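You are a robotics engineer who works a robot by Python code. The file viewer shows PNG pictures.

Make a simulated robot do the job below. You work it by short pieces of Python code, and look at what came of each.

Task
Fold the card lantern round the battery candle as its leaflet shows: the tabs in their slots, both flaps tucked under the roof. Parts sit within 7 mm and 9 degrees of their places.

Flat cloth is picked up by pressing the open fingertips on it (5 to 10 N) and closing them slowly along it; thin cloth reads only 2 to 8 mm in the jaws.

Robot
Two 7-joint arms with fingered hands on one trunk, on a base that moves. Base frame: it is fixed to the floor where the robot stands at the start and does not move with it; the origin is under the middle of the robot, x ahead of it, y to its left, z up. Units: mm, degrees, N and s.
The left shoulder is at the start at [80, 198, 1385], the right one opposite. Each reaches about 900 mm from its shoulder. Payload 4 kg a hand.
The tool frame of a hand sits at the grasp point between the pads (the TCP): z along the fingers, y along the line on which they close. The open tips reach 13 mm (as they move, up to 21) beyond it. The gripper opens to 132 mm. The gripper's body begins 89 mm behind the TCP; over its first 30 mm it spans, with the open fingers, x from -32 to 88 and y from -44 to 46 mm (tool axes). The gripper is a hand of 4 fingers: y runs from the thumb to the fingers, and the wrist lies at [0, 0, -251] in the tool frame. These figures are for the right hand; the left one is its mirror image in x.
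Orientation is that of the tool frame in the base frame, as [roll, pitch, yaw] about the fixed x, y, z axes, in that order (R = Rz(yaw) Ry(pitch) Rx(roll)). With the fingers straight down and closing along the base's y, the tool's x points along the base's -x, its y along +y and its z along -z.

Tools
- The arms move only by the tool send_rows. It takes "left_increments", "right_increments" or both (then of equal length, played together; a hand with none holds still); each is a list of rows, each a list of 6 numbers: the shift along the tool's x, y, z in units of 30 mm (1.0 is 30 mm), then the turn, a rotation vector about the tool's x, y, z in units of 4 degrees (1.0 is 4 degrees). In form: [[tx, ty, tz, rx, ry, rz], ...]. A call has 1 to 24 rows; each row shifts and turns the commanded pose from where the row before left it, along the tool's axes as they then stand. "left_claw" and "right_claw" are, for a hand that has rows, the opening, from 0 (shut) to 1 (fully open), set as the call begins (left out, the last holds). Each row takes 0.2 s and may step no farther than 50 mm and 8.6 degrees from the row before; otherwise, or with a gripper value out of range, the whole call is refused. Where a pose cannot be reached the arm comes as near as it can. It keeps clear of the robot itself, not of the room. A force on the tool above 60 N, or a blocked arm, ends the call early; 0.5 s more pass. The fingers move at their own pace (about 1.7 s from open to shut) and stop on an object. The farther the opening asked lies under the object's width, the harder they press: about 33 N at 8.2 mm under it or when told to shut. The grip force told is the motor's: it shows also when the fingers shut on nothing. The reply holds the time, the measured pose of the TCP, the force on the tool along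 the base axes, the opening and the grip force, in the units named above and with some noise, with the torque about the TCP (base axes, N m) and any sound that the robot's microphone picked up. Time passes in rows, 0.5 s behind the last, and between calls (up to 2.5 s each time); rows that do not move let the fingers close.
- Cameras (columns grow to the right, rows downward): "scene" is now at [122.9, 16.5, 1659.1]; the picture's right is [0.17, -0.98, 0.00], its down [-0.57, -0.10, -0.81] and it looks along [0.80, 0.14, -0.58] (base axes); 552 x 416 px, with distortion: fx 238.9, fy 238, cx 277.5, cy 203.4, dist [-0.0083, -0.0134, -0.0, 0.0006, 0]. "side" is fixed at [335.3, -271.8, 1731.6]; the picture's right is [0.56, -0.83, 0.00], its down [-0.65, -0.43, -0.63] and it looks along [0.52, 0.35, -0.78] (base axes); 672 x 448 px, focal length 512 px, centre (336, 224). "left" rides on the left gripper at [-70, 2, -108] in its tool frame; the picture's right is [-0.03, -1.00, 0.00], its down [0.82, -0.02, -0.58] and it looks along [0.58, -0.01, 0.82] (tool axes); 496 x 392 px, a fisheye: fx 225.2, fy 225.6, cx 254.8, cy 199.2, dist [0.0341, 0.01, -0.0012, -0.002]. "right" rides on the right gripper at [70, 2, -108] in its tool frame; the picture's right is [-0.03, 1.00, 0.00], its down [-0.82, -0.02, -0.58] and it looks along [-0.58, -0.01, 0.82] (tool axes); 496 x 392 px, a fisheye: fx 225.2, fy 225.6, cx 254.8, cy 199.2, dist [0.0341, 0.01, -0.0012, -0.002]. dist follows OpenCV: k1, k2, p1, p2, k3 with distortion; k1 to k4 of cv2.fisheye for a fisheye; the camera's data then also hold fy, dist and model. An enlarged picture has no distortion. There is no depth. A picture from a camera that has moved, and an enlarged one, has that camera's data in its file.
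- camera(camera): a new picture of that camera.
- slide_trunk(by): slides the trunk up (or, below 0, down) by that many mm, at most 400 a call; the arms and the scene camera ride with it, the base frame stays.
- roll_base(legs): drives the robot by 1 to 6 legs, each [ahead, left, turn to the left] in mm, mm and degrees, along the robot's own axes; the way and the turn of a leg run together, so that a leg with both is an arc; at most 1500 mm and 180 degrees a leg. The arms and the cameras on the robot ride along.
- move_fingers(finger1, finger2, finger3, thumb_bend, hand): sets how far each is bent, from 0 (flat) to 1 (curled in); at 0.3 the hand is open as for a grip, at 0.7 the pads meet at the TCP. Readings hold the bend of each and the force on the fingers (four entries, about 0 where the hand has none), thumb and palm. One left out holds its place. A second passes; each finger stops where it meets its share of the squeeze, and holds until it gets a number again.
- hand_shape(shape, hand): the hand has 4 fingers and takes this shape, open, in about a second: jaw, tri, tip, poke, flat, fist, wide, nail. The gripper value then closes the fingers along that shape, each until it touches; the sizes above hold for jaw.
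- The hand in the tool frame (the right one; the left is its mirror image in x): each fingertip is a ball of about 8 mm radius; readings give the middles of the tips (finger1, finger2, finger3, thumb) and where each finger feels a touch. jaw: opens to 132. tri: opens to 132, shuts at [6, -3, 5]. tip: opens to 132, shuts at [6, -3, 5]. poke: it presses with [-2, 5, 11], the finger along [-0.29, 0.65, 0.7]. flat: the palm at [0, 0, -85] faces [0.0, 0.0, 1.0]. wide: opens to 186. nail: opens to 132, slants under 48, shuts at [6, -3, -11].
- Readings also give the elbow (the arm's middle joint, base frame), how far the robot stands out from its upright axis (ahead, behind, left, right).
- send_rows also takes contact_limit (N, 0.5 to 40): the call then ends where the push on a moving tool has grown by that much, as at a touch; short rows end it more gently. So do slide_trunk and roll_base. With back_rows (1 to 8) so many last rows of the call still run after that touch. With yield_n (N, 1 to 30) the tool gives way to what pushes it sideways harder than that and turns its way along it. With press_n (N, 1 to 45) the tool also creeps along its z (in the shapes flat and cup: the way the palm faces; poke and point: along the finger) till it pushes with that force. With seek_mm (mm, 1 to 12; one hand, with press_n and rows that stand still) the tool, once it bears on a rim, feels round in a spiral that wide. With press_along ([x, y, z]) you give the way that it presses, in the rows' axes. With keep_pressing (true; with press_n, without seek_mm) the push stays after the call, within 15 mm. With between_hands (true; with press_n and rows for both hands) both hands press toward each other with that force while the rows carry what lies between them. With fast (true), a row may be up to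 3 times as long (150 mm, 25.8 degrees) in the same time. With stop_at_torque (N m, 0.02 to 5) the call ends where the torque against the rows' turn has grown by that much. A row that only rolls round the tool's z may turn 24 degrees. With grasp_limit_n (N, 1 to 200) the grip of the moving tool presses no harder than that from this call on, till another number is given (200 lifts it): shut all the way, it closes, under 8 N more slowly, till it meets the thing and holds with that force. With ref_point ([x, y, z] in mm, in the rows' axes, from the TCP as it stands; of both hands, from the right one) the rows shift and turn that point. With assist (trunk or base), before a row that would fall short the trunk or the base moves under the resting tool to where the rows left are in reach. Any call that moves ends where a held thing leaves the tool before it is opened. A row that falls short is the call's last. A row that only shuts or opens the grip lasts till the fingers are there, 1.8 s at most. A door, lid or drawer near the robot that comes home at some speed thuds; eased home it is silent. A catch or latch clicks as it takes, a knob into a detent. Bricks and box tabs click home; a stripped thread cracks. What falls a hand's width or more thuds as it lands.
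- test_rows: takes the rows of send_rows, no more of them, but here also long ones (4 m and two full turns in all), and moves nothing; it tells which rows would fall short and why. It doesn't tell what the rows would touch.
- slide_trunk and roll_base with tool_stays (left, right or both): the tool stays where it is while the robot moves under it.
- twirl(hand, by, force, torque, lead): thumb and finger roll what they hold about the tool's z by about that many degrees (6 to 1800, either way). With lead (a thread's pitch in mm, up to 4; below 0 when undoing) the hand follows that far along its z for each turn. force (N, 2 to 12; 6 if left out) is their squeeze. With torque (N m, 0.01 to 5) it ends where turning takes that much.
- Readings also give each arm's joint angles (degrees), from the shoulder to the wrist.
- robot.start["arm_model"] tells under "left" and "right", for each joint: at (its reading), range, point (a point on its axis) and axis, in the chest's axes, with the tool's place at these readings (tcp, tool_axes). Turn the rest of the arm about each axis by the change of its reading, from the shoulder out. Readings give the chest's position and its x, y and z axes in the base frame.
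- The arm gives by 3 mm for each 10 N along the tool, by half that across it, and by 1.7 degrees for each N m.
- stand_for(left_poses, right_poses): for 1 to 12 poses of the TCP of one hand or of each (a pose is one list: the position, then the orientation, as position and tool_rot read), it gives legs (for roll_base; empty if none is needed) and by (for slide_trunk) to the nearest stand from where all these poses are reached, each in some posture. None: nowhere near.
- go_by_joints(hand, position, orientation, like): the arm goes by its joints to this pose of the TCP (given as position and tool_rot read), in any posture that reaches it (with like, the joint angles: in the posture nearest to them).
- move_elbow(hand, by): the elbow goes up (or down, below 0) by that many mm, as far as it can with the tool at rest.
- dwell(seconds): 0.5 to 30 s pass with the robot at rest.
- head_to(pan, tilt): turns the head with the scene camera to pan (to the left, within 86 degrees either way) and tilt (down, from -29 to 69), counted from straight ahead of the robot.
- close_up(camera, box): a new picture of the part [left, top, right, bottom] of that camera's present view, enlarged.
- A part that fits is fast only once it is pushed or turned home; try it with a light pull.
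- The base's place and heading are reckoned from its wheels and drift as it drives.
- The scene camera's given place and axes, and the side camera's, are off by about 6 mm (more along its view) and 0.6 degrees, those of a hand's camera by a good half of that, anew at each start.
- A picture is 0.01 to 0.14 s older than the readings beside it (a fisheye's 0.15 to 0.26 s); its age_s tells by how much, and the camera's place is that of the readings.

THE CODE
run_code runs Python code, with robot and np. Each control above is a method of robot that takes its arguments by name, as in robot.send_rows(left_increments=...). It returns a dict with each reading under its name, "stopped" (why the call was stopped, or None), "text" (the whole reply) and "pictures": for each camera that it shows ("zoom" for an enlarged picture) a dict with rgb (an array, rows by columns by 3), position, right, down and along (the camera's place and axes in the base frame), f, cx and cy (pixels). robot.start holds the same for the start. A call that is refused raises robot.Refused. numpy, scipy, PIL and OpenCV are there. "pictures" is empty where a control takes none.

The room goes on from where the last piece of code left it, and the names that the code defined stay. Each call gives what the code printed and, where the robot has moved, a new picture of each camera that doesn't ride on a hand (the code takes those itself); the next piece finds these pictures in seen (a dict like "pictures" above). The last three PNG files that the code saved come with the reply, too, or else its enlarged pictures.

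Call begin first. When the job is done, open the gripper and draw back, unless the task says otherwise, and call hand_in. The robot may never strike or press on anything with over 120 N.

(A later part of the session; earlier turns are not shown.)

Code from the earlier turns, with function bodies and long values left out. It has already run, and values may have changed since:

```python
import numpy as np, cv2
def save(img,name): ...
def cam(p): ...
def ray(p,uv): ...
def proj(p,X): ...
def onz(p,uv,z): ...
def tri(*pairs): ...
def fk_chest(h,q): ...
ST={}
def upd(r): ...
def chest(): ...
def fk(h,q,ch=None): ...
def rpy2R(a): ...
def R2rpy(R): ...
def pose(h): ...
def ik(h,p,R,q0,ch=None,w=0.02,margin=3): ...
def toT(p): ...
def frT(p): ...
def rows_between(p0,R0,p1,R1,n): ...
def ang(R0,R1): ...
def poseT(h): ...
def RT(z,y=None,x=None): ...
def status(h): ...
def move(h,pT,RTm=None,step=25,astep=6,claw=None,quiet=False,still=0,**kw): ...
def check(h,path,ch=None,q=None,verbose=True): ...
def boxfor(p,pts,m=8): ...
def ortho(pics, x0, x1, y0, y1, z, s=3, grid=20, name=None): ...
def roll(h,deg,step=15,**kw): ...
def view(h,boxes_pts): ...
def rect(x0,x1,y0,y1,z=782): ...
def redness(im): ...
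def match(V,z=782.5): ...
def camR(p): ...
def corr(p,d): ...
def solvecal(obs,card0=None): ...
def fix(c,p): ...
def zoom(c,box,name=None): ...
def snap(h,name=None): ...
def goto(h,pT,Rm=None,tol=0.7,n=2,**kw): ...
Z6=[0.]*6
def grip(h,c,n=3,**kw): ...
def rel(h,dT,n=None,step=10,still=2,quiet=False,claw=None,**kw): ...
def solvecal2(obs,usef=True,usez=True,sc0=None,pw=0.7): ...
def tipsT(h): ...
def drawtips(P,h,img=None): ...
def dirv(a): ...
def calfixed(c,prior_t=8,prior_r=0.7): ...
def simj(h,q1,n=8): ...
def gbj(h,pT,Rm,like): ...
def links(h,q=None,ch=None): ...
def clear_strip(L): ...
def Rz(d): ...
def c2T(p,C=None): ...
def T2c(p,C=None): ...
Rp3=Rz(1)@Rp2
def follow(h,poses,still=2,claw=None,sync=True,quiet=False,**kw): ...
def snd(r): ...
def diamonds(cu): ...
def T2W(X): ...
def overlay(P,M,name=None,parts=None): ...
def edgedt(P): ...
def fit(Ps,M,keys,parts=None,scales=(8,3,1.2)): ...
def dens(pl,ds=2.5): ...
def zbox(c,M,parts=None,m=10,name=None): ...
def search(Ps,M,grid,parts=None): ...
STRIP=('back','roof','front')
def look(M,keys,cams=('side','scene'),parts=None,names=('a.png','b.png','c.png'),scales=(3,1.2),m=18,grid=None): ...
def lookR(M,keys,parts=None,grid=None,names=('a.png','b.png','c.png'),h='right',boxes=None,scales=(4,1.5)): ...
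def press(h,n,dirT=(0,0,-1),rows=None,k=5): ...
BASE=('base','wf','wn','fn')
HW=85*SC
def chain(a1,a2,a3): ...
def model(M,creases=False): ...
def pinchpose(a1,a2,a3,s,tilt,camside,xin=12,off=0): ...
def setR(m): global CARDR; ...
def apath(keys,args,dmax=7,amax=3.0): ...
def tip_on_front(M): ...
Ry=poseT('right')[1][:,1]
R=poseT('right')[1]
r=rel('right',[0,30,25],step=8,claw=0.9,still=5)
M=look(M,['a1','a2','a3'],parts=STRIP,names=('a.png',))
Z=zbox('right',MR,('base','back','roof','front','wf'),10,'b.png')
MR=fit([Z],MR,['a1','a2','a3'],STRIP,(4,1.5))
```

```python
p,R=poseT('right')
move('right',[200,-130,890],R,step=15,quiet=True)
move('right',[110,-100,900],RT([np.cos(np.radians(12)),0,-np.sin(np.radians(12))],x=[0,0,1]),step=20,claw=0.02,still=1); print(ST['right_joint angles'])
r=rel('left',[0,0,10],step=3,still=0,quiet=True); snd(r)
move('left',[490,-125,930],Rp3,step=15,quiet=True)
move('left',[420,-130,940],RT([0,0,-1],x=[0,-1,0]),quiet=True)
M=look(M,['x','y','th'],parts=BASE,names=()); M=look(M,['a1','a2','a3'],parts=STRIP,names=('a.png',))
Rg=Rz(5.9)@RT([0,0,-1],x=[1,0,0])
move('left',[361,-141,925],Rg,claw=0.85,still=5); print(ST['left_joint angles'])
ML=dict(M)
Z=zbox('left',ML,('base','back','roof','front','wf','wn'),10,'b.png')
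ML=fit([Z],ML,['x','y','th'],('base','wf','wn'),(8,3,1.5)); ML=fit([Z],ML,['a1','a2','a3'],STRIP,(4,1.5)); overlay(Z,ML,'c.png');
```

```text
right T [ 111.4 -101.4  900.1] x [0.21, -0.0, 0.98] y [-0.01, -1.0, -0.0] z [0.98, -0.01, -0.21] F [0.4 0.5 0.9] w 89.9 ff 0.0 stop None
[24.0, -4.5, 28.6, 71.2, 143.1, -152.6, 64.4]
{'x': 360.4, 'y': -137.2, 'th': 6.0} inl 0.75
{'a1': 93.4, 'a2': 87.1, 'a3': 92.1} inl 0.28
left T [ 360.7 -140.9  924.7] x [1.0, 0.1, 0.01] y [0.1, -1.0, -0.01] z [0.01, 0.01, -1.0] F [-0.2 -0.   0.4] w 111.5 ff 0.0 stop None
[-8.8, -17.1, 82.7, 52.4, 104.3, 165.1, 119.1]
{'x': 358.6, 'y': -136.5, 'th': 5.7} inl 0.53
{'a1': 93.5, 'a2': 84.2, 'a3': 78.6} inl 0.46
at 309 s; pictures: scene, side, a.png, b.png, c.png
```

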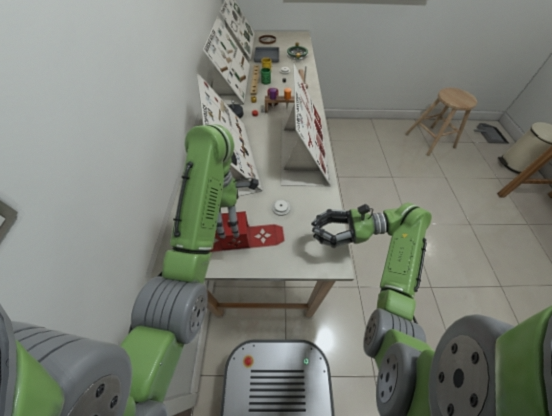

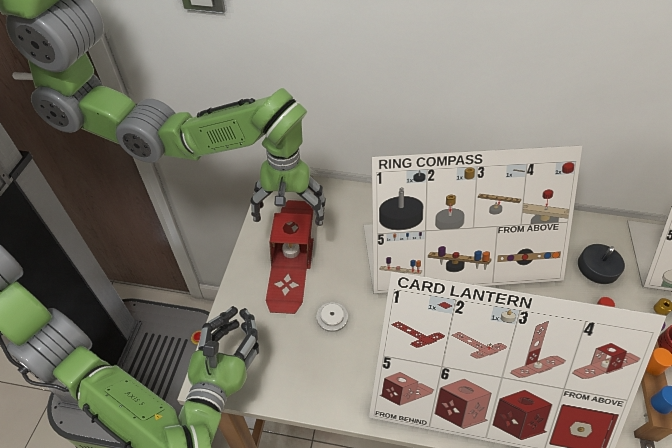

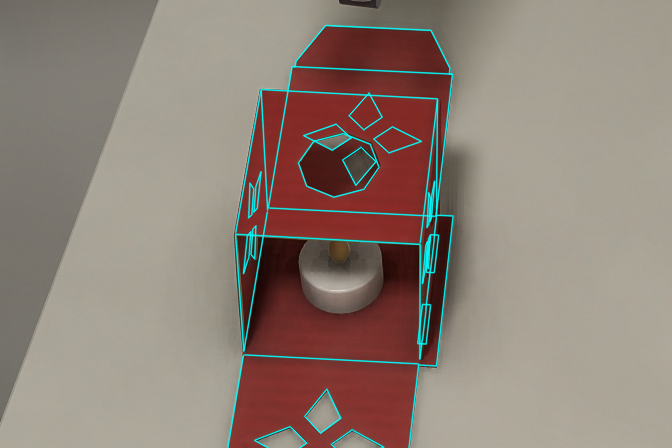

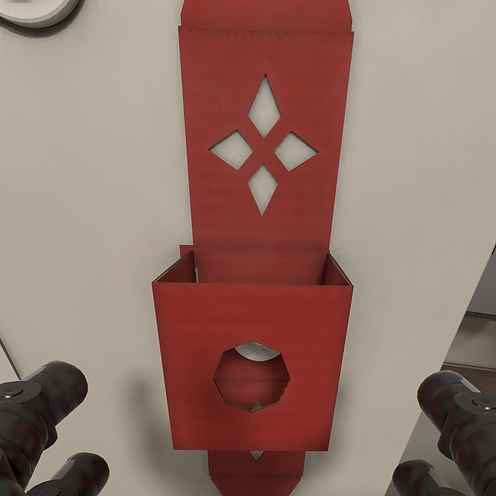

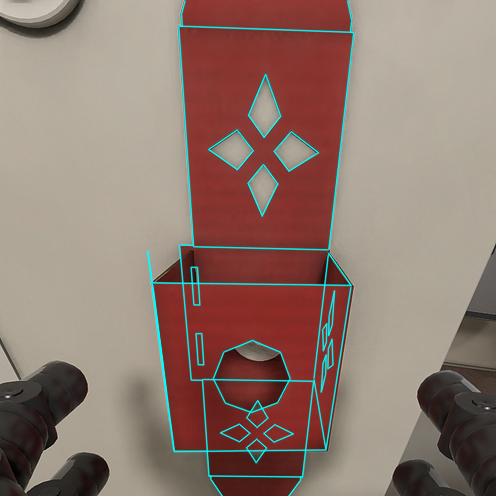

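```python
Rg=Rz(5.7)@RT([0,0,-1],x=[1,0,0])
move('left',[359.1,-141.3,890],Rg,step=10,still=1,quiet=True)
move('left',[359.1,-141.3,863],Rg,step=6,still=2,contact_limit=3)
r=grip('left',0,n=8,grasp_limit_n=4); snd(r)
snap('left','a.png'); zoom('side',[240,170,340,320],'b.png');
```

```text
left T [ 358.8 -140.2  860.6] x [0.99, 0.11, -0.0] y [0.11, -0.99, 0.01] z [-0.0, -0.01, -1.0] F [-0.1 -0.3 -0.1] w 111.5 ff 0.1 stop None
left T [ 358.8 -140.1  860.5] x [0.99, 0.11, -0.0] y [0.11, -0.99, 0.0] z [-0.0, -0.0, -1.0] F [ 0.6 -0.5  0. ] w 79.0 ff 3.9 stop None
[3.6, 2.8, 3.7, 0.0, 2.9, 0.0] [[-18.4, 45.1, 5.1], [18.0, 45.5, 4.7], [17.6, -48.4, 5.0], [-18.7, -49.5, 4.5]]
at 315 s; pictures: scene, side, a.png, b.png
```

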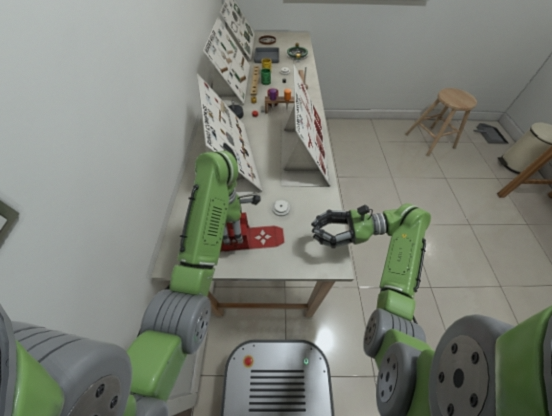

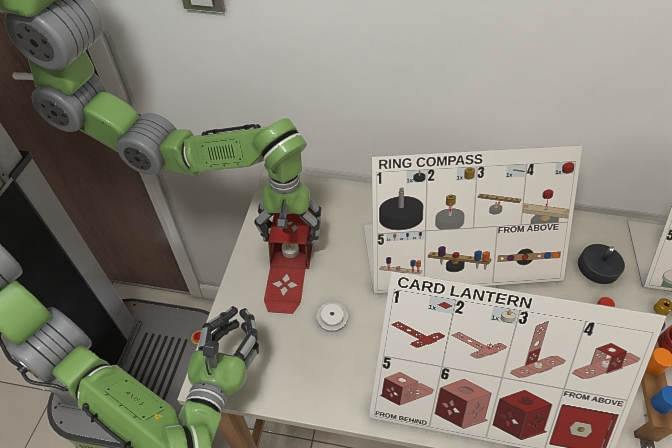

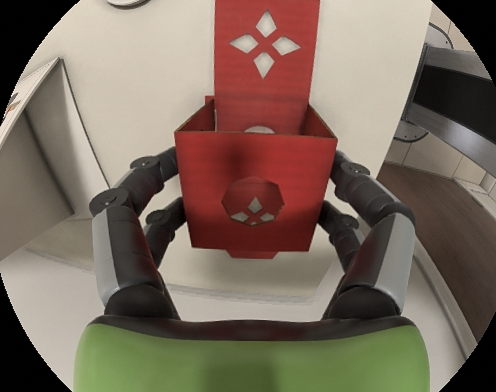

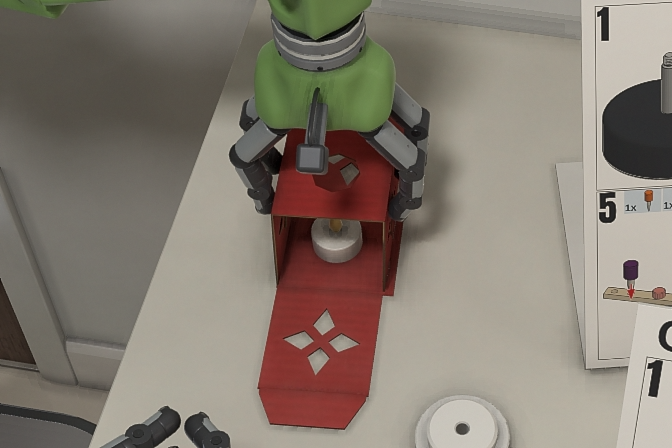

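```python
r=rel('left',[0,0,8],step=1.5,still=3); snd(r)
snap('right','a.png'); zoom('side',[240,170,340,320],'b.png')
p0,R0=poseT('left')
pe=np.array([325,-100,p0[2]]); 
way=[(p0+(pe-p0)*s,R0) for s in np.linspace(0,1,9)[1:]]+[(pe,Rz(-a)@R0) for a in np.linspace(0,185.7,38)[1:]]
check('left',way[::6]);
print(ST['left_joint angles'])
```

```text
left T [ 359.3 -142.5  868.2] x [0.99, 0.11, 0.0] y [0.11, -0.99, 0.01] z [0.0, -0.01, -1.0] F [ 0.5 -0.  -0.6] w 79.0 ff 4.1 stop None
[ 355. -137.  868.] err 0.0 [ -9. -17.  69.  62. 118. 150. 134.] elbow [ 404.  154. 1030.] wrist [ 355. -136. 1119.]
[ 329. -105.  868.] err 0.0 [-14. -23.  71.  67. 116. 152. 137.] elbow [ 401.  179. 1025.] wrist [ 329. -104. 1119.]
[ 325. -100.  868.] err 0.0 [-15. -27.  76.  64. 120. 148. 116.] elbow [ 402.  186. 1033.] wrist [ 325.  -99. 1119.]
[ 325. -100.  868.] err 0.0 [-15. -29.  81.  59. 124. 144.  89.] elbow [ 403.  189. 1044.] wrist [ 326.  -99. 1119.]
[ 325. -100.  868.] err 0.0 [-15. -31.  87.  54. 127. 139.  62.] elbow [ 403.  191. 1055.] wrist [ 326. -100. 1119.]
[ 325. -100.  868.] err 0.0 [-15. -33.  91.  49. 129. 136.  35.] elbow [ 404.  192. 1067.] wrist [ 326. -100. 1119.]
[ 325. -100.  868.] err 0.0 [-15. -33.  92.  48. 130. 135.   5.] elbow [ 404.  192. 1068.] wrist [ 326. -101. 1119.]
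[ 325. -100.  868.] err 0.0 [-15. -33.  92.  48. 129. 136. -25.] elbow [ 403.  191. 1068.] wrist [ 325. -101. 1119.]
[-8.8, -16.2, 68.6, 61.4, 118.6, 149.5, 133.7]
at 317 s; pictures: scene, side, a.png, b.png
```

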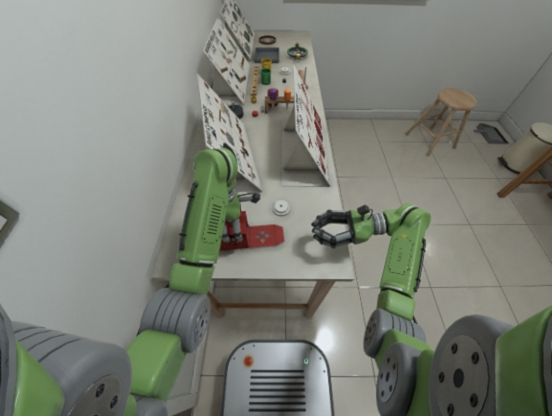

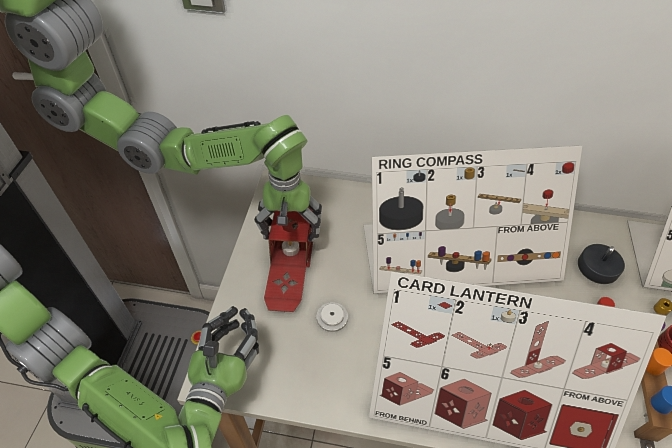

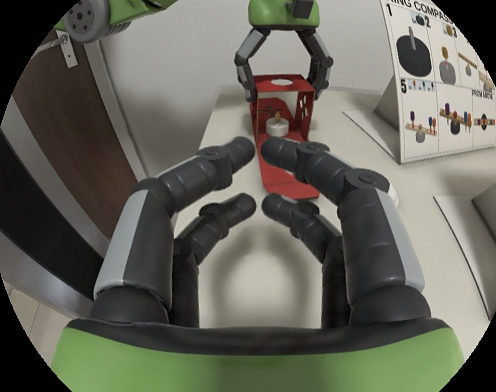

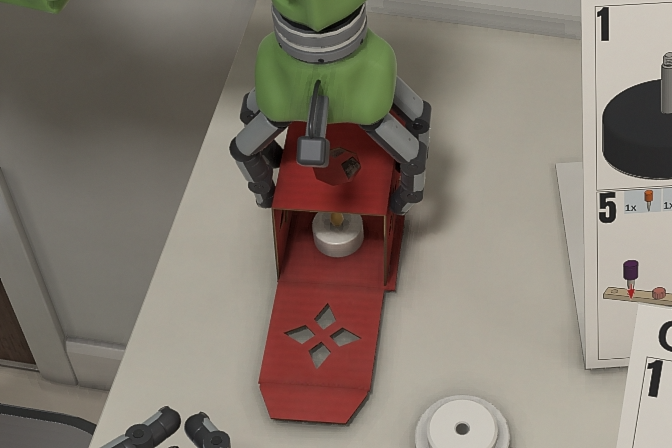

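```python
p0,R0=poseT('left')
pe=np.array([328,-92,p0[2]+2])
R1=RT([0,0,-1],x=R0[:,0])
way=[(p0+(pe-p0)*s,R0) for s in np.linspace(0,1,11)[1:]]+[(pe,Rz(-a)@R0) for a in np.linspace(0,95,25)[1:]]
follow('left',way,still=2)
zoom('side',[200,170,350,320],'a.png')
p0b,R0b=poseT('left')
follow('left',[(pe,Rz(-a)@R0) for a in np.linspace(95,185.7,24)],still=3)
zoom('side',[200,170,350,320],'b.png'); snap('right','c.png');
```

```text
left T [329.2 -89.1 871.2] x [0.02, -1.0, -0.01] y [-1.0, -0.02, 0.01] z [-0.01, 0.01, -1.0] F [ 0.4  0.5 -0.7] w 78.9 ff 4.2 stop None
left T [326.3 -93.4 871.1] x [-1.0, -0.01, -0.0] y [-0.01, 1.0, 0.0] z [-0.0, 0.0, -1.0] F [ 0.2  0.  -0.6] w 78.9 ff 4.0 stop None
at 331 s; pictures: scene, side, a.png, b.png, c.png
```

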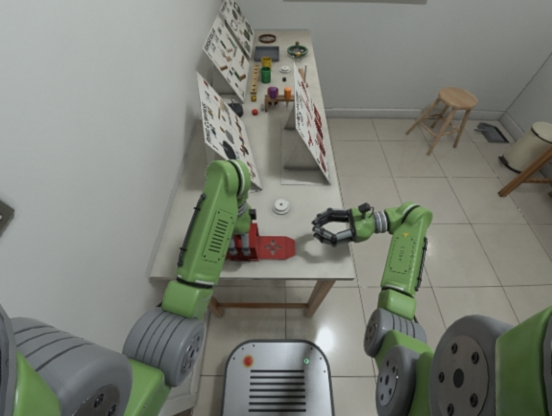

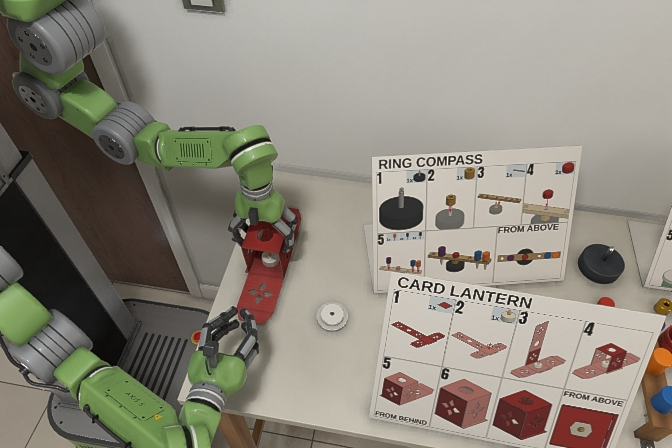

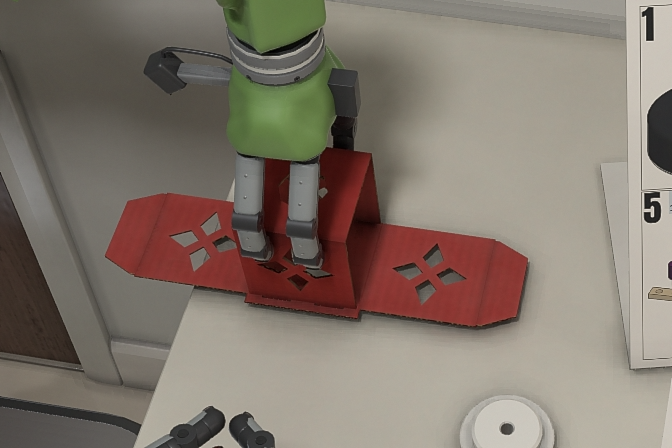

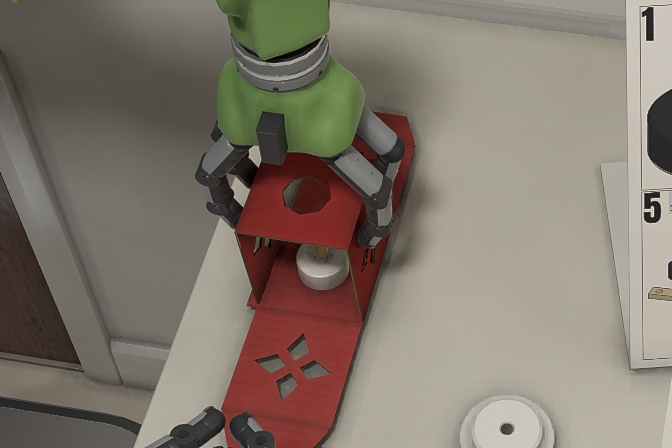

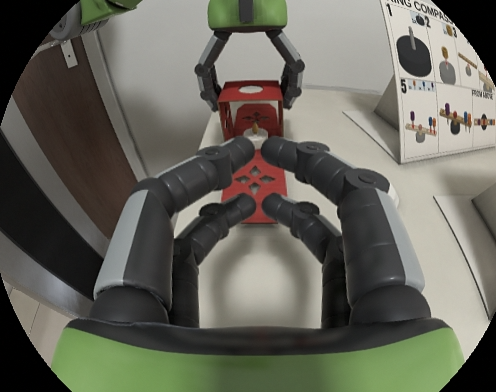

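```python
rel('left',[-8,-3,0],step=3,still=0,quiet=True)
r=rel('left',[0,0,-14],step=1.2,contact_limit=1.5); snd(r)
grip('left',0.8,n=4)
def Rtau(tau,yaw=0): t=np.radians(tau); return Rz(yaw)@RT([np.cos(t),0,-np.sin(t)],x=[0,0,1])
def Rbeta(b,yaw=0): b=np.radians(b); return Rz(yaw)@RT([-np.sin(b),0,-np.cos(b)],x=[-1,0,0])
check('left',[(np.array([340,-96,880.]),Rbeta(25)),(np.array([340,-96,850.]),Rbeta(50)),(np.array([340,-96,880.]),Rbeta(50))])
check('right',[(np.array([140,-96,816.]),Rtau(10)),(np.array([170,-96,816.]),Rtau(10)),(np.array([210,-96,890.]),Rtau(20)),(np.array([275,-96,905.]),Rtau(35)),(np.array([275,-96,895.]),Rtau(45))]);
```

```text
left T [318.6 -96.3 861.4] x [-1.0, -0.01, -0.0] y [-0.01, 1.0, 0.0] z [-0.0, 0.0, -1.0] F [ 0.5  0.4 -0.6] w 78.8 ff 3.8 stop stopped in row 9 (left hand): the force on the tool changed by as much as was asked; the commanded pose now lies on the row's line, as far along as the tool got
left T [318.1 -96.2 860.9] x [-1.0, -0.01, -0.0] y [-0.01, 1.0, 0.0] z [-0.0, 0.0, -1.0] F [ 0.4 -0.1  0.6] w 103.9 ff 0.1 stop None
[0.0, 0.1, 0.0, 0.0, 0.0, 0.1] [[-18.0, 60.1, 5.4], [17.6, 59.8, 6.3], [17.5, -61.7, 4.1], [-18.1, -62.2, 4.5]]
[340. -96. 880.] err 0.0 [  4. -33.  82.  62. 151. 143. -50.] elbow [ 425.  202. 1035.] wrist [ 446.  -96. 1108.]
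[340. -96. 850.] err 8.9 [ 17.  -2.  19.  94. 161. 161. -65.] elbow [444. 185. 940.] wrist [ 528. -100. 1019.]
[340. -96. 880.] err 8.9 [ 17. -14.  45.  80. 161. 161. -65.] elbow [444. 185. 970.] wrist [ 528. -100. 1049.]
[140. -96. 816.] err 0.0 [  20.    3.   10.   69.  130. -140.   42.] elbow [ -3. 183. 935.] wrist [-107.  -96.  860.]
[170. -96. 816.] err 0.0 [  16.    2.   10.   72.  126. -132.   38.] elbow [  6. 191. 932.] wrist [-77. -96. 860.]
[210. -96. 890.] err 0.0 [   8.   -7.   21.   90.  118. -128.   57.] elbow [ 18. 205. 937.] wrist [-26. -96. 976.]
[275. -96. 905.] err 0.0 [  -7.   -6.   26.   97.   99. -124.   69.] elbow [ 35. 191. 944.] wrist [  69.  -96. 1049.]
[275. -96. 895.] err 0.0 [ -11.   -6.   29.   97.   93. -131.   77.] elbow [ 42. 180. 950.] wrist [  97.  -96. 1073.]
at 337 s; pictures: scene, side
```

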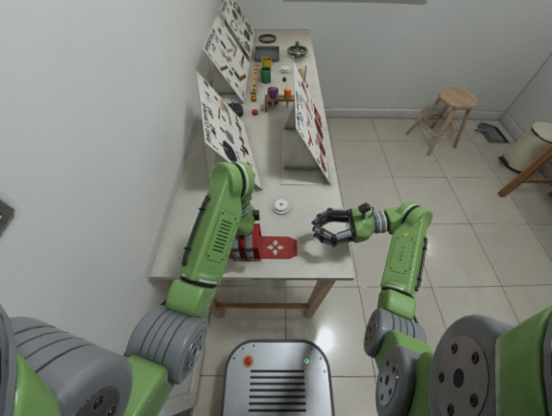

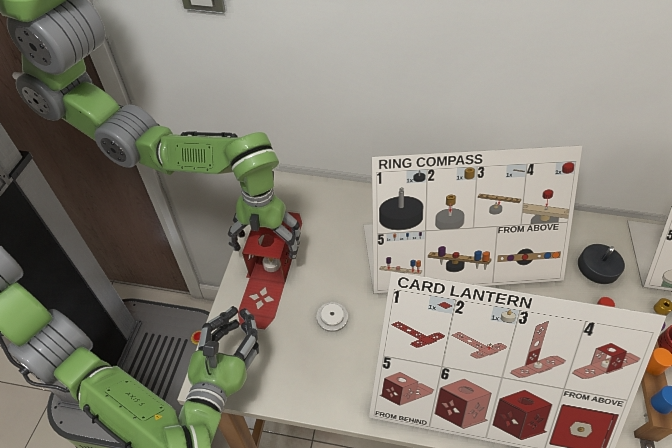

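```python
for b in (30,35,40,45): check('left',[(np.array([335,-96,853.]),Rbeta(b)),(np.array([335,-96,883.]),Rbeta(b))])
rel('left',[0,0,45],step=8,still=4)
M.update(x=318,y=-101,th=180)
M=look(M,['x','y','th'],parts=BASE,names=(),grid={'x':[-4,-2,0,2,4],'y':[-4,-2,0,2,4]}); M=look(M,['a1','a2','a3'],parts=STRIP,names=('a.png',))
ML=dict(M)
Z=zbox('left',ML,('base','back','roof','front','wn'),10)
ML=fit([Z],ML,['x','y','th'],('base','fn','wn'),(8,3,1.5)); ML=fit([Z],ML,['a1','a2'],('back','roof'),(4,1.5)); overlay(Z,ML,'b.png');
```

```text
[335. -96. 853.] err 0.0 [  6. -32.  77.  61. 160. 136. -48.] elbow [ 427.  205. 1021.] wrist [ 461.  -96. 1071.]
[335. -96. 883.] err 0.0 [  6. -33.  82.  61. 157. 142. -51.] elbow [ 428.  202. 1033.] wrist [ 461.  -96. 1101.]
[335. -96. 853.] err 0.0 [  9. -25.  63.  71. 161. 143. -53.] elbow [431. 201. 996.] wrist [ 479.  -96. 1059.]
[335. -96. 883.] err 0.0 [  9. -27.  69.  70. 157. 149. -55.] elbow [ 432.  196. 1007.] wrist [ 479.  -96. 1089.]
[335. -96. 853.] err 0.1 [ 12. -16.  45.  82. 161. 151. -57.] elbow [435. 195. 967.] wrist [ 497.  -96. 1046.]
[335. -96. 883.] err 0.0 [ 12. -18.  52.  81. 156. 158. -60.] elbow [436. 189. 979.] wrist [ 497.  -96. 1075.]
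[335. -96. 853.] err 0.2 [ 15.  -4.  21.  96. 161. 158. -61.] elbow [440. 188. 941.] wrist [ 513.  -96. 1031.]
[335. -96. 883.] err 0.0 [ 15. -13.  41.  86. 159. 161. -62.] elbow [440. 186. 964.] wrist [ 513.  -96. 1061.]
left T [319.2 -95.9 906.1] x [-1.0, -0.01, -0.0] y [-0.01, 1.0, 0.0] z [-0.0, 0.0, -1.0] F [ 0.5 -0.9 -0.6] w 103.9 ff 0.0 stop None
{'x': 319.2, 'y': -103.2, 'th': 178.9} inl 0.54
{'a1': 92.1, 'a2': 87.3, 'a3': 92.1} inl 0.24
{'x': 320.4, 'y': -88.3, 'th': 170.6} inl 0.16
{'a1': 65.1, 'a2': 112.6} inl 0.09
at 339 s; pictures: scene, side, a.png, b.png
```

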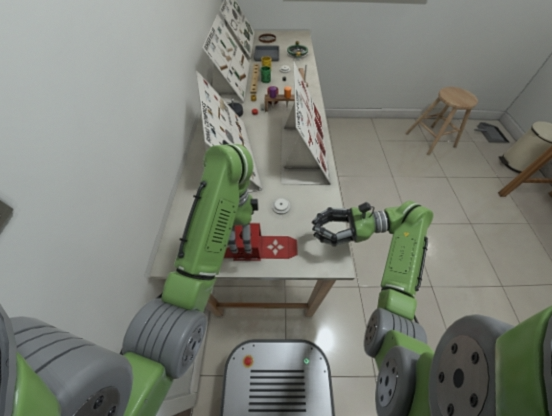

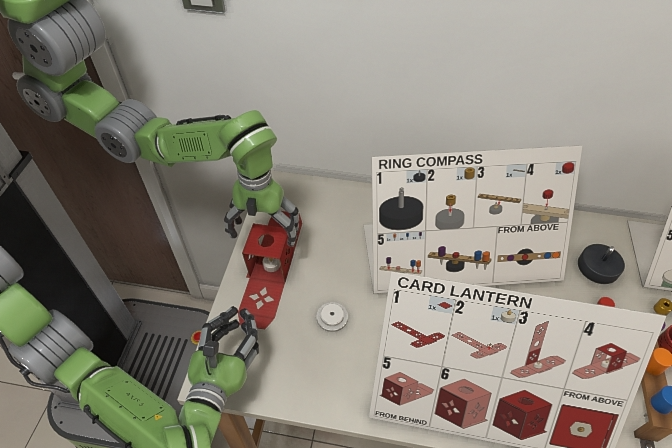

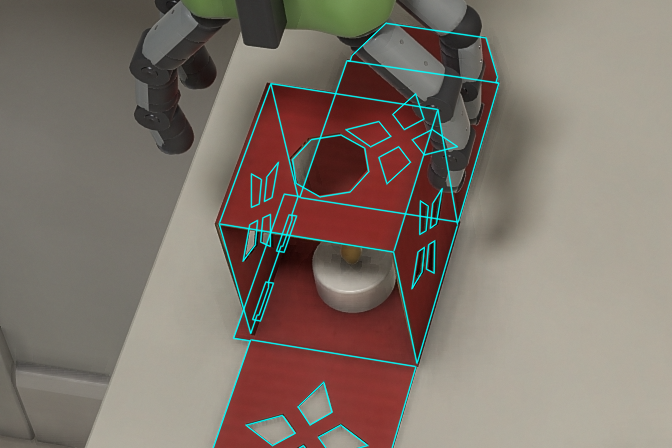

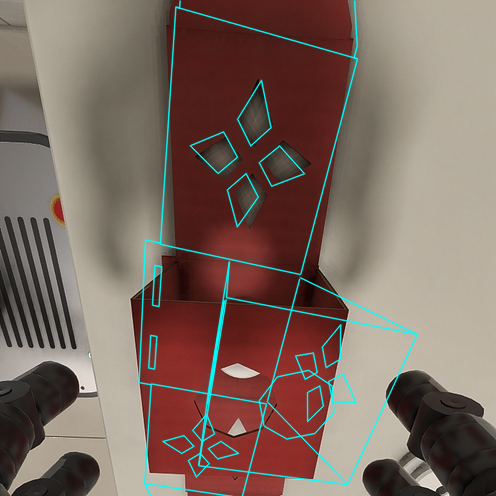

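```python
c0,C0=chest(); ch=(c0+[0,0,-35],C0)
check('left',[(np.array([336,-98,855.]),Rbeta(35)),(np.array([336,-98,885.]),Rbeta(35)),(np.array([330,-98,905.]),Rbeta(20))],ch)
check('right',[(np.array([140,-100,816.]),Rtau(10)),(np.array([275,-100,895.]),Rtau(45))],ch)
move('left',[325,-98,935],Rbeta(15),quiet=True); rel('right',[0,0,30],step=15,quiet=True,still=0)
r=upd(robot.slide_trunk(by=-35)); status('left'); status('right'); print(toT(ST['chest position']))
Rh=Rbeta(35,-0.3)
move('left',[350,-98,885],Rh,step=8,astep=4,still=1)
goto('left',[336,-98,855.5],Rh,step=6); print(ST['left_joint angles'],ST['stands out'])
snap('left','a.png'); zoom('side',[200,170,350,320],'b.png');
```

```text
[336. -98. 855.] err 0.0 [  9. -30.  77.  64. 158. 147. -54.] elbow [433. 196. 986.] wrist [ 480.  -98. 1061.]
[336. -98. 885.] err 0.0 [  9. -31.  83.  62. 155. 153. -57.] elbow [ 433.  192. 1000.] wrist [ 480.  -98. 1091.]
[330. -98. 905.] err 0.0 [ -1. -32.  92.  59. 132. 160. -59.] elbow [ 421.  186. 1024.] wrist [ 416.  -98. 1141.]
[ 140. -100.  816.] err 0.0 [  20.    0.   15.   74.  135. -142.   51.] elbow [ -1. 186. 899.] wrist [-107. -100.  860.]
[ 275. -100.  895.] err 0.0 [ -11.   -3.   32.   98.  100. -139.   87.] elbow [ 46. 162. 920.] wrist [  97. -100. 1073.]
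left T [324.3 -99.3 901.4] x [-0.97, -0.01, 0.26] y [-0.01, 1.0, -0.0] z [-0.26, -0.0, -0.97] F [-0.1 -0.6 -0.5] w 103.9 ff 0.0 stop None
right T [110.9 -99.4 895.8] x [0.21, -0.0, 0.98] y [-0.0, -1.0, -0.0] z [0.98, -0.0, -0.21] F [-0.6 -0.4  0.3] w 3.1 ff 0.0 stop None
[ 226.5  337.9 1221.3]
left T [348.4 -98.1 884.3] x [-0.82, 0.01, 0.58] y [0.01, 1.0, -0.0] z [-0.57, 0.01, -0.82] F [-0.4 -0.   0.9] w 103.9 ff 0.0 stop None
left T [336.6 -97.7 854.7] x [-0.82, 0.01, 0.57] y [0.0, 1.0, -0.01] z [-0.57, -0.01, -0.82] F [-0.2 -0.5  0.4] w 103.9 ff 0.0 stop None
[9.2, -27.1, 70.1, 70.3, 155.6, 150.5, -56.1] [513.0, 275.0, 313.0, 415.0]
at 347 s; pictures: scene, side, a.png, b.png
```

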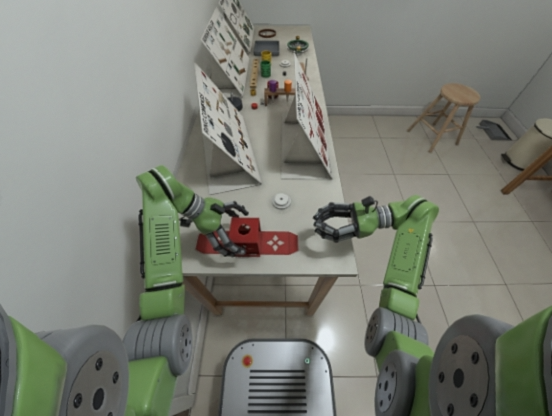

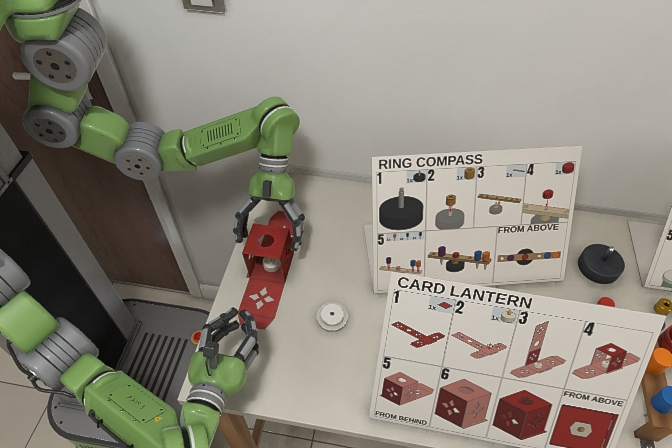

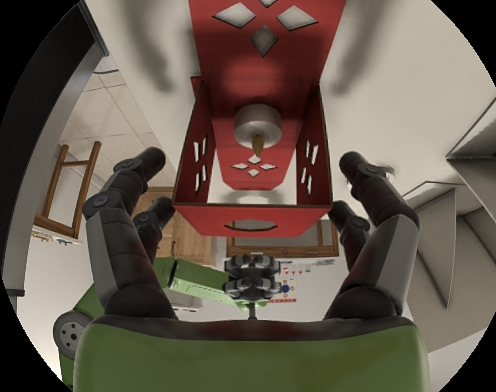

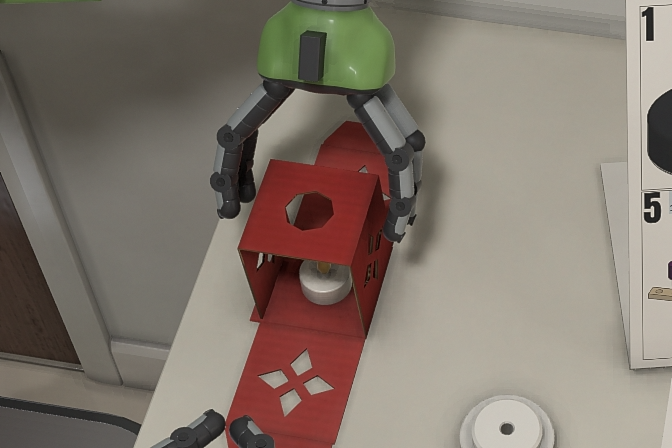

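```python
r=grip('left',0,n=8,grasp_limit_n=6); snd(r)
zL0=poseT('left')[0][2]
r=rel('left',[0,0,38],step=3,still=3); snd(r)
def pushpose(B,tau,yaw=0):
    R=Rtau(tau,yaw); return np.array(B,float)-R@np.array([-18,0,5.]),R
p,R=pushpose([140,-102,810],8)
move('right',p,R,step=10,claw=0.1,still=4)
M['dz']=38
M=look(M,['x','y','th','dz'],parts=BASE,names=()); M=look(M,['a1','a2','a3'],parts=STRIP,names=('a.png','b.png'))
snap('right','c.png');
```

```text
left T [336.6 -97.5 854.8] x [-0.82, 0.01, 0.57] y [0.0, 1.0, -0.01] z [-0.57, -0.01, -0.82] F [-0.  -0.3  1.3] w 77.6 ff 5.8 stop None
[4.9, 5.1, 5.7, 0.0, 4.3, 0.0] [[-18.3, 45.3, 4.8], [17.7, 46.9, 5.2], [18.1, -46.9, 4.8], [-19.4, -49.4, 5.5]]
left T [336.  -96.4 894.3] x [-0.82, 0.01, 0.57] y [0.0, 1.0, -0.01] z [-0.57, -0.0, -0.82] F [ 0.6  0.2 -0.6] w 77.6 ff 5.9 stop None
right T [ 139.4 -102.2  828.3] x [0.15, -0.0, 0.99] y [-0.0, -1.0, -0.0] z [0.99, 0.0, -0.15] F [-0.3  0.  -0.9] w 12.4 ff 0.2 stop None
{'x': 319.3, 'y': -102.5, 'th': 178.6, 'dz': 38.1} inl 0.62
{'a1': 91.9, 'a2': 87.7, 'a3': 91.6} inl 0.27
at 356 s; pictures: scene, side, a.png, b.png, c.png
```

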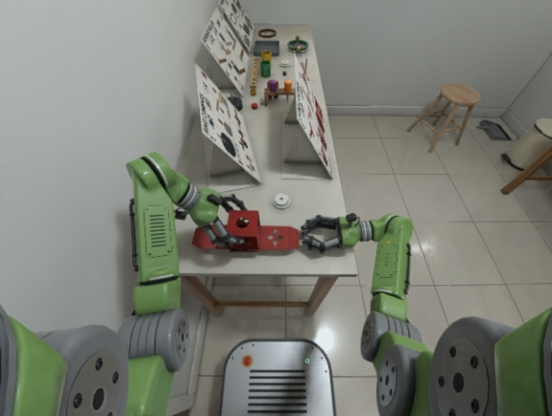

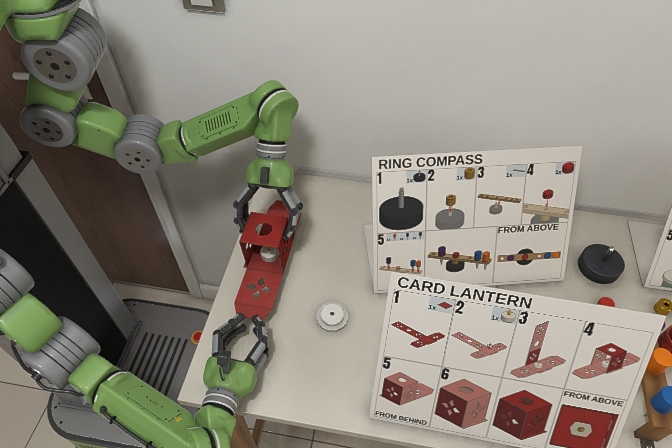

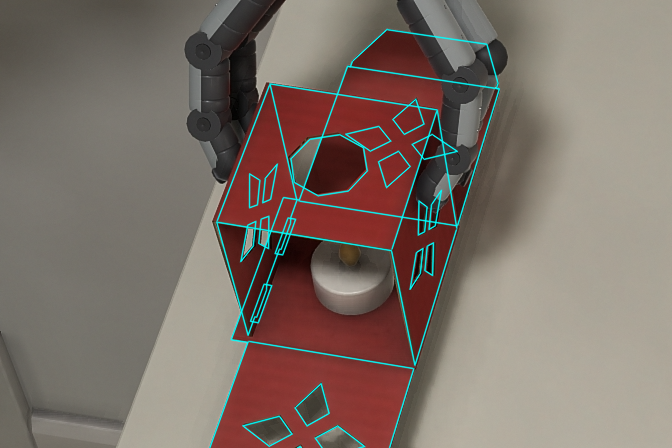

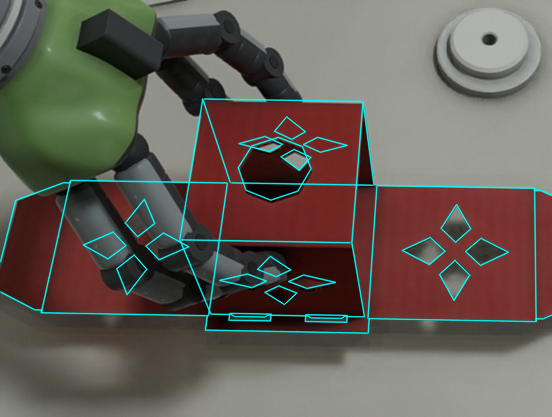

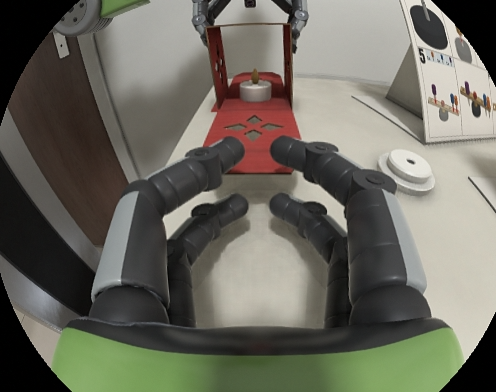

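```python
MR=dict(M); MR['x']-=3
Z=zbox('right',MR,('wf','ff','roof'),8)
MR=search([Z],MR,{'x':MR['x']+np.arange(-6,7,2),'y':MR['y']+np.arange(-4,5,1.5),'dz':MR['dz']+np.arange(-3,4,1.5)},('wf','ff'))
MR=fit([Z],MR,['x','y','th','dz'],('wf','ff','roof','back'),(3,1.2)); overlay(Z,MR,'a.png'); save(Z['rgb'],'b.png')
```

```text
{'x': 316.3, 'y': -101.6, 'th': 179.1, 'dz': 35.0} inl 0.43
at 356 s; pictures: a.png, b.png
```

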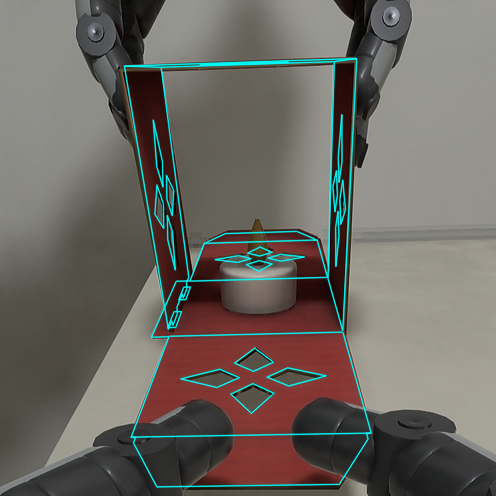

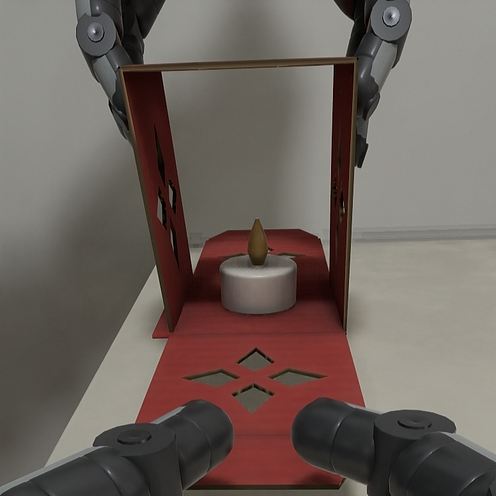

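```python
def wingB(O,w,phi,d,yaw=0):
    f=lambda a:(np.array([-np.cos(np.radians(a)),0,np.sin(np.radians(a))]),np.array([-np.sin(np.radians(a)),0,-np.cos(np.radians(a))]))
    t,_=f(w); tf,nf=f(w+phi); return np.array(O,float)+Rz(yaw)@(HW*t+d*tf+9*nf)
def ballsR(): 
    T=tipsT('right'); return T[[1,2]].mean(0)
yaw=-0.9
O1=np.array([275.1,-101.0,816.8])
p,R=pushpose([140,-99.5,805],10,yaw); move('right',p,R,step=3,still=1,contact_limit=3,quiet=True)
p,R=pushpose([170,-99.5,805],10,yaw); move('right',p,R,step=4,still=2,contact_limit=3); print(ballsR())
snap('right','a.png')
follow('right',[pushpose(wingB(O1,w,0,18,yaw),10+w*0.1,yaw) for w in np.arange(0,56,2.5)],still=3); print(ballsR()); status('left')
M['wf']=55; M=look(M,['wf','ff'],parts=('wf','ff'),names=('b.png',),grid={'wf':[-6,-3,0,3]}); zoom('scene',[190,170,350,290],'c.png');
```

```text
right T [167.8 -98.6 823. ] x [0.18, 0.0, 0.98] y [-0.02, -1.0, 0.01] z [0.98, -0.02, -0.18] F [-0.4  0.2  0. ] w 12.4 ff 0.0 stop None
[169.5 -98.4 804.5]
right T [ 207.9 -101.9  914.5] x [0.27, -0.0, 0.96] y [-0.02, -1.0, 0.0] z [0.96, -0.02, -0.27] F [-0.9 -0.1 -0.3] w 12.6 ff 0.0 stop None
[ 208.1 -102.1  895.7]
left T [336.2 -96.4 894.4] x [-0.82, 0.01, 0.57] y [0.0, 1.0, -0.01] z [-0.57, -0.0, -0.82] F [ 0.4 -0.1  0.5] w 77.6 ff 6.0 stop None
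{'wf': 55.1, 'ff': 1.3} inl 0.51
at 364 s; pictures: scene, side, a.png, b.png, c.png
```

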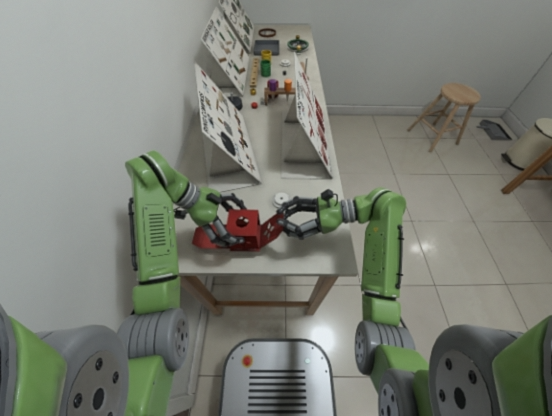

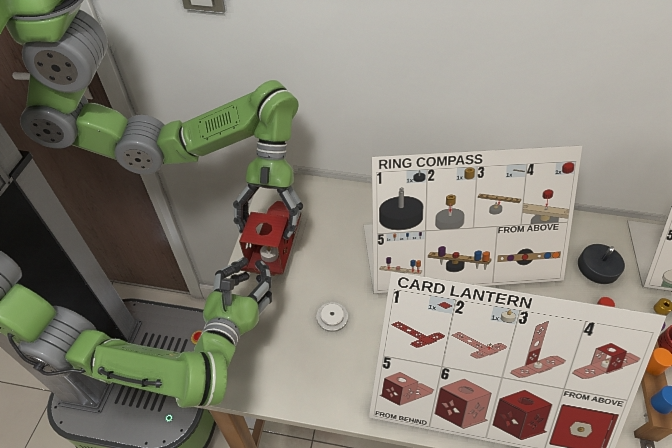

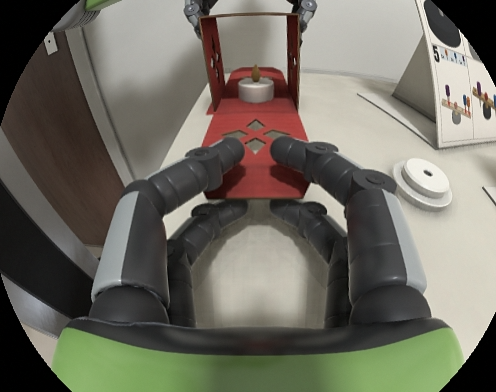

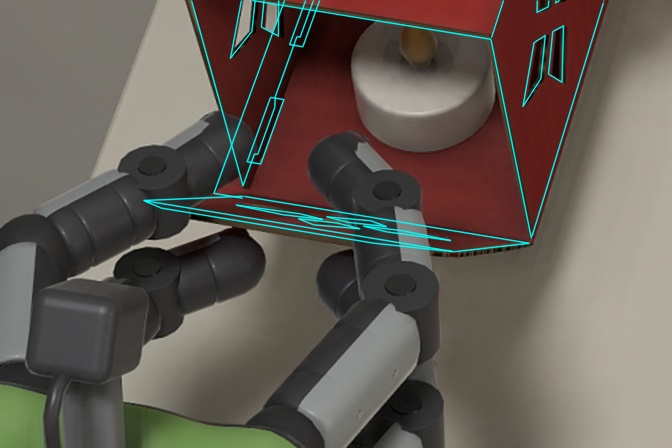

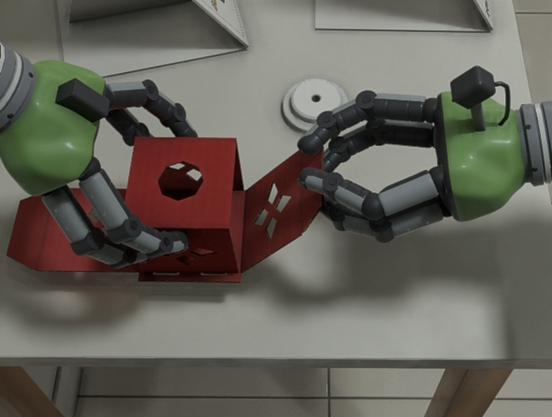

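```python
def both(dL,dR,n,still=2,**kw):
    RL=poseT('left')[1]; RR=poseT('right')[1]
    a=[[float(v) for v in RL.T@np.array(dL,float)/n/30]+[0.,0.,0.]]*n+[Z6]*still
    b=[[float(v) for v in RR.T@np.array(dR,float)/n/30]+[0.,0.,0.]]*n+[Z6]*still
    r=upd(robot.send_rows(left_increments=a,right_increments=b,**kw)); snd(r); status('left'); status('right'); return r
both([0,0,-34],[0,0,-36],12)
r=rel('left',[0,0,-8],step=0.8,contact_limit=1.5)
r=upd(robot.dwell(seconds=1)); status('left')
M['dz']=0; M['wf']=55
M=look(M,['x','y','th','dz'],parts=('base','wn','fn','roof','front'),names=()); M=look(M,['a1','a2','a3'],parts=STRIP,names=()); M=look(M,['wf','ff'],parts=('wf','ff'),names=('a.png','b.png'))
MR.update(dz=0,wf=55,ff=1,a1=M['a1'],a2=M['a2'],a3=M['a3'])
Z=zbox('right',MR,('wf','ff','roof'),8)
MR=fit([Z],MR,['x','y','th','dz','wf'],('wf','ff','roof','back','front'),(5,2,1.2)); overlay(Z,MR,'c.png');
```

```text
left T [336.3 -96.1 859.6] x [-0.82, 0.01, 0.57] y [0.0, 1.0, -0.01] z [-0.57, -0.0, -0.82] F [-0.3  0.1  0.5] w 77.6 ff 6.0 stop None
right T [ 208.1 -101.3  878.8] x [0.27, -0.0, 0.96] y [-0.02, -1.0, 0.0] z [0.96, -0.02, -0.27] F [-0.3 -0.7  0.2] w 12.7 ff 0.1 stop None
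left T [336.3 -97.1 854.4] x [-0.82, 0.01, 0.57] y [0.0, 1.0, -0.01] z [-0.57, -0.0, -0.82] F [0.2 0.8 1.5] w 77.6 ff 6.1 stop stopped in row 8 (left hand): the force on the tool changed by as much as was asked; the commanded pose now lies on the row's line, as far along as the tool got
left T [336.4 -97.  854.4] x [-0.82, 0.01, 0.57] y [0.0, 1.0, -0.01] z [-0.57, -0.0, -0.82] F [-0.3  0.7  1.4] w 77.6 ff 6.3 stop None
{'x': 319.3, 'y': -102.2, 'th': 178.6, 'dz': 0.3} inl 0.27
{'a1': 92.4, 'a2': 86.5, 'a3': 93.3} inl 0.26
{'wf': 55.7, 'ff': 1.2} inl 0.55
{'x': 317.3, 'y': -100.5, 'th': 179.4, 'dz': -1.3, 'wf': 54.4} inl 0.31
at 370 s; pictures: scene, side, a.png, b.png, c.png
```

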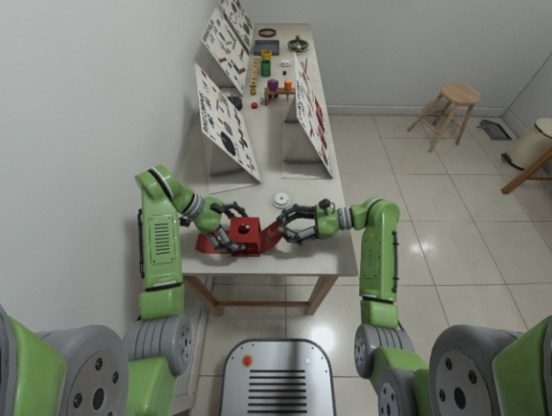

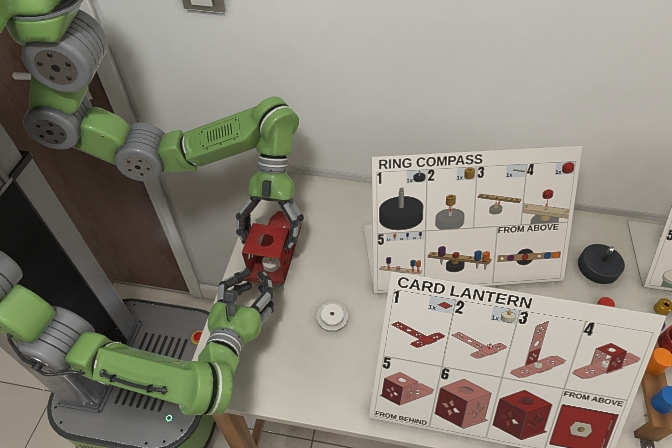

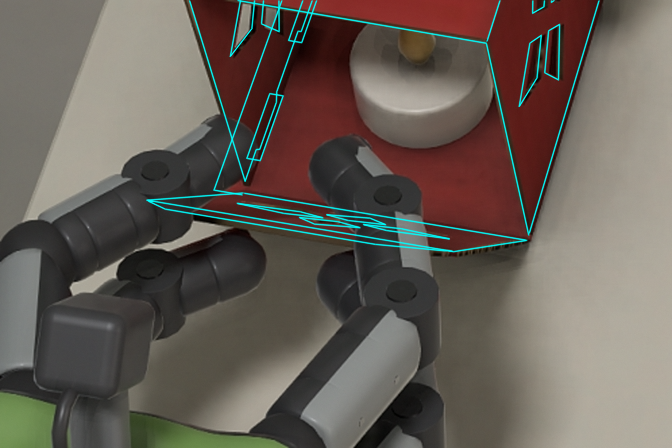

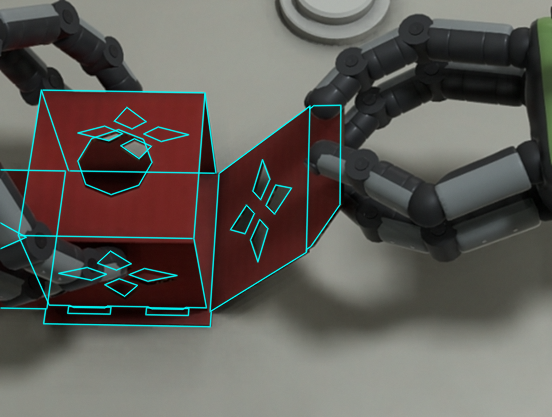

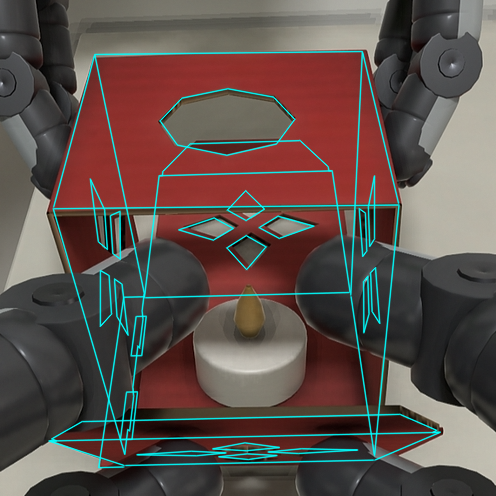

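```python
O1=np.array([276.0,-100.2,781.5]); yaw=-0.6
def anvil_w(phi):
    from scipy.optimize import brentq
    def g(w):
        root=HW*np.array([-np.cos(np.radians(w)),np.sin(np.radians(w))]); A=np.radians(w+phi)
        return (np.array([1.6,89.7])-root)@np.array([np.sin(A),np.cos(A)])-1
    return brentq(g,60,95)
print([(p,round(anvil_w(p),1)) for p in (0,15,30,45,60,70,80,85)])
follow('right',[pushpose(wingB(O1,55+s*32,0,18+4.5*s,yaw),15.5+4.5*s,yaw) for s in np.linspace(0,1,14)],still=3,contact_limit=6); print(ballsR()-O1,ST['right_finger forces']); status('left')
M['wf']=87; M=look(M,['wf','ff'],parts=('wf','ff'),names=('a.png',)); zoom('scene',[205,190,315,275],'b.png'); snap('right','c.png');
```

```text
[(0, 90.4), (15, 89.8), (30, 89.2), (45, 88.3), (60, 86.7), (70, 84.8), (80, 81.2), (85, 78.1)]
right T [ 263.6 -100.5  909.6] x [0.35, -0.01, 0.94] y [-0.01, -1.0, -0.0] z [0.94, -0.01, -0.35] F [-1.  -0.2 -0.5] w 12.7 ff 0.0 stop None
[-13.8  -0.4 109.3] [0.0, 0.2, 0.0, 0.0, 0.0, 0.1]
left T [336.4 -96.9 854.7] x [-0.82, 0.01, 0.57] y [0.0, 1.0, -0.01] z [-0.57, -0.0, -0.82] F [-0.1  0.7  0. ] w 77.6 ff 6.6 stop None
{'wf': 84.7, 'ff': 20.4} inl 0.34
at 374 s; pictures: scene, side, a.png, b.png, c.png
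```

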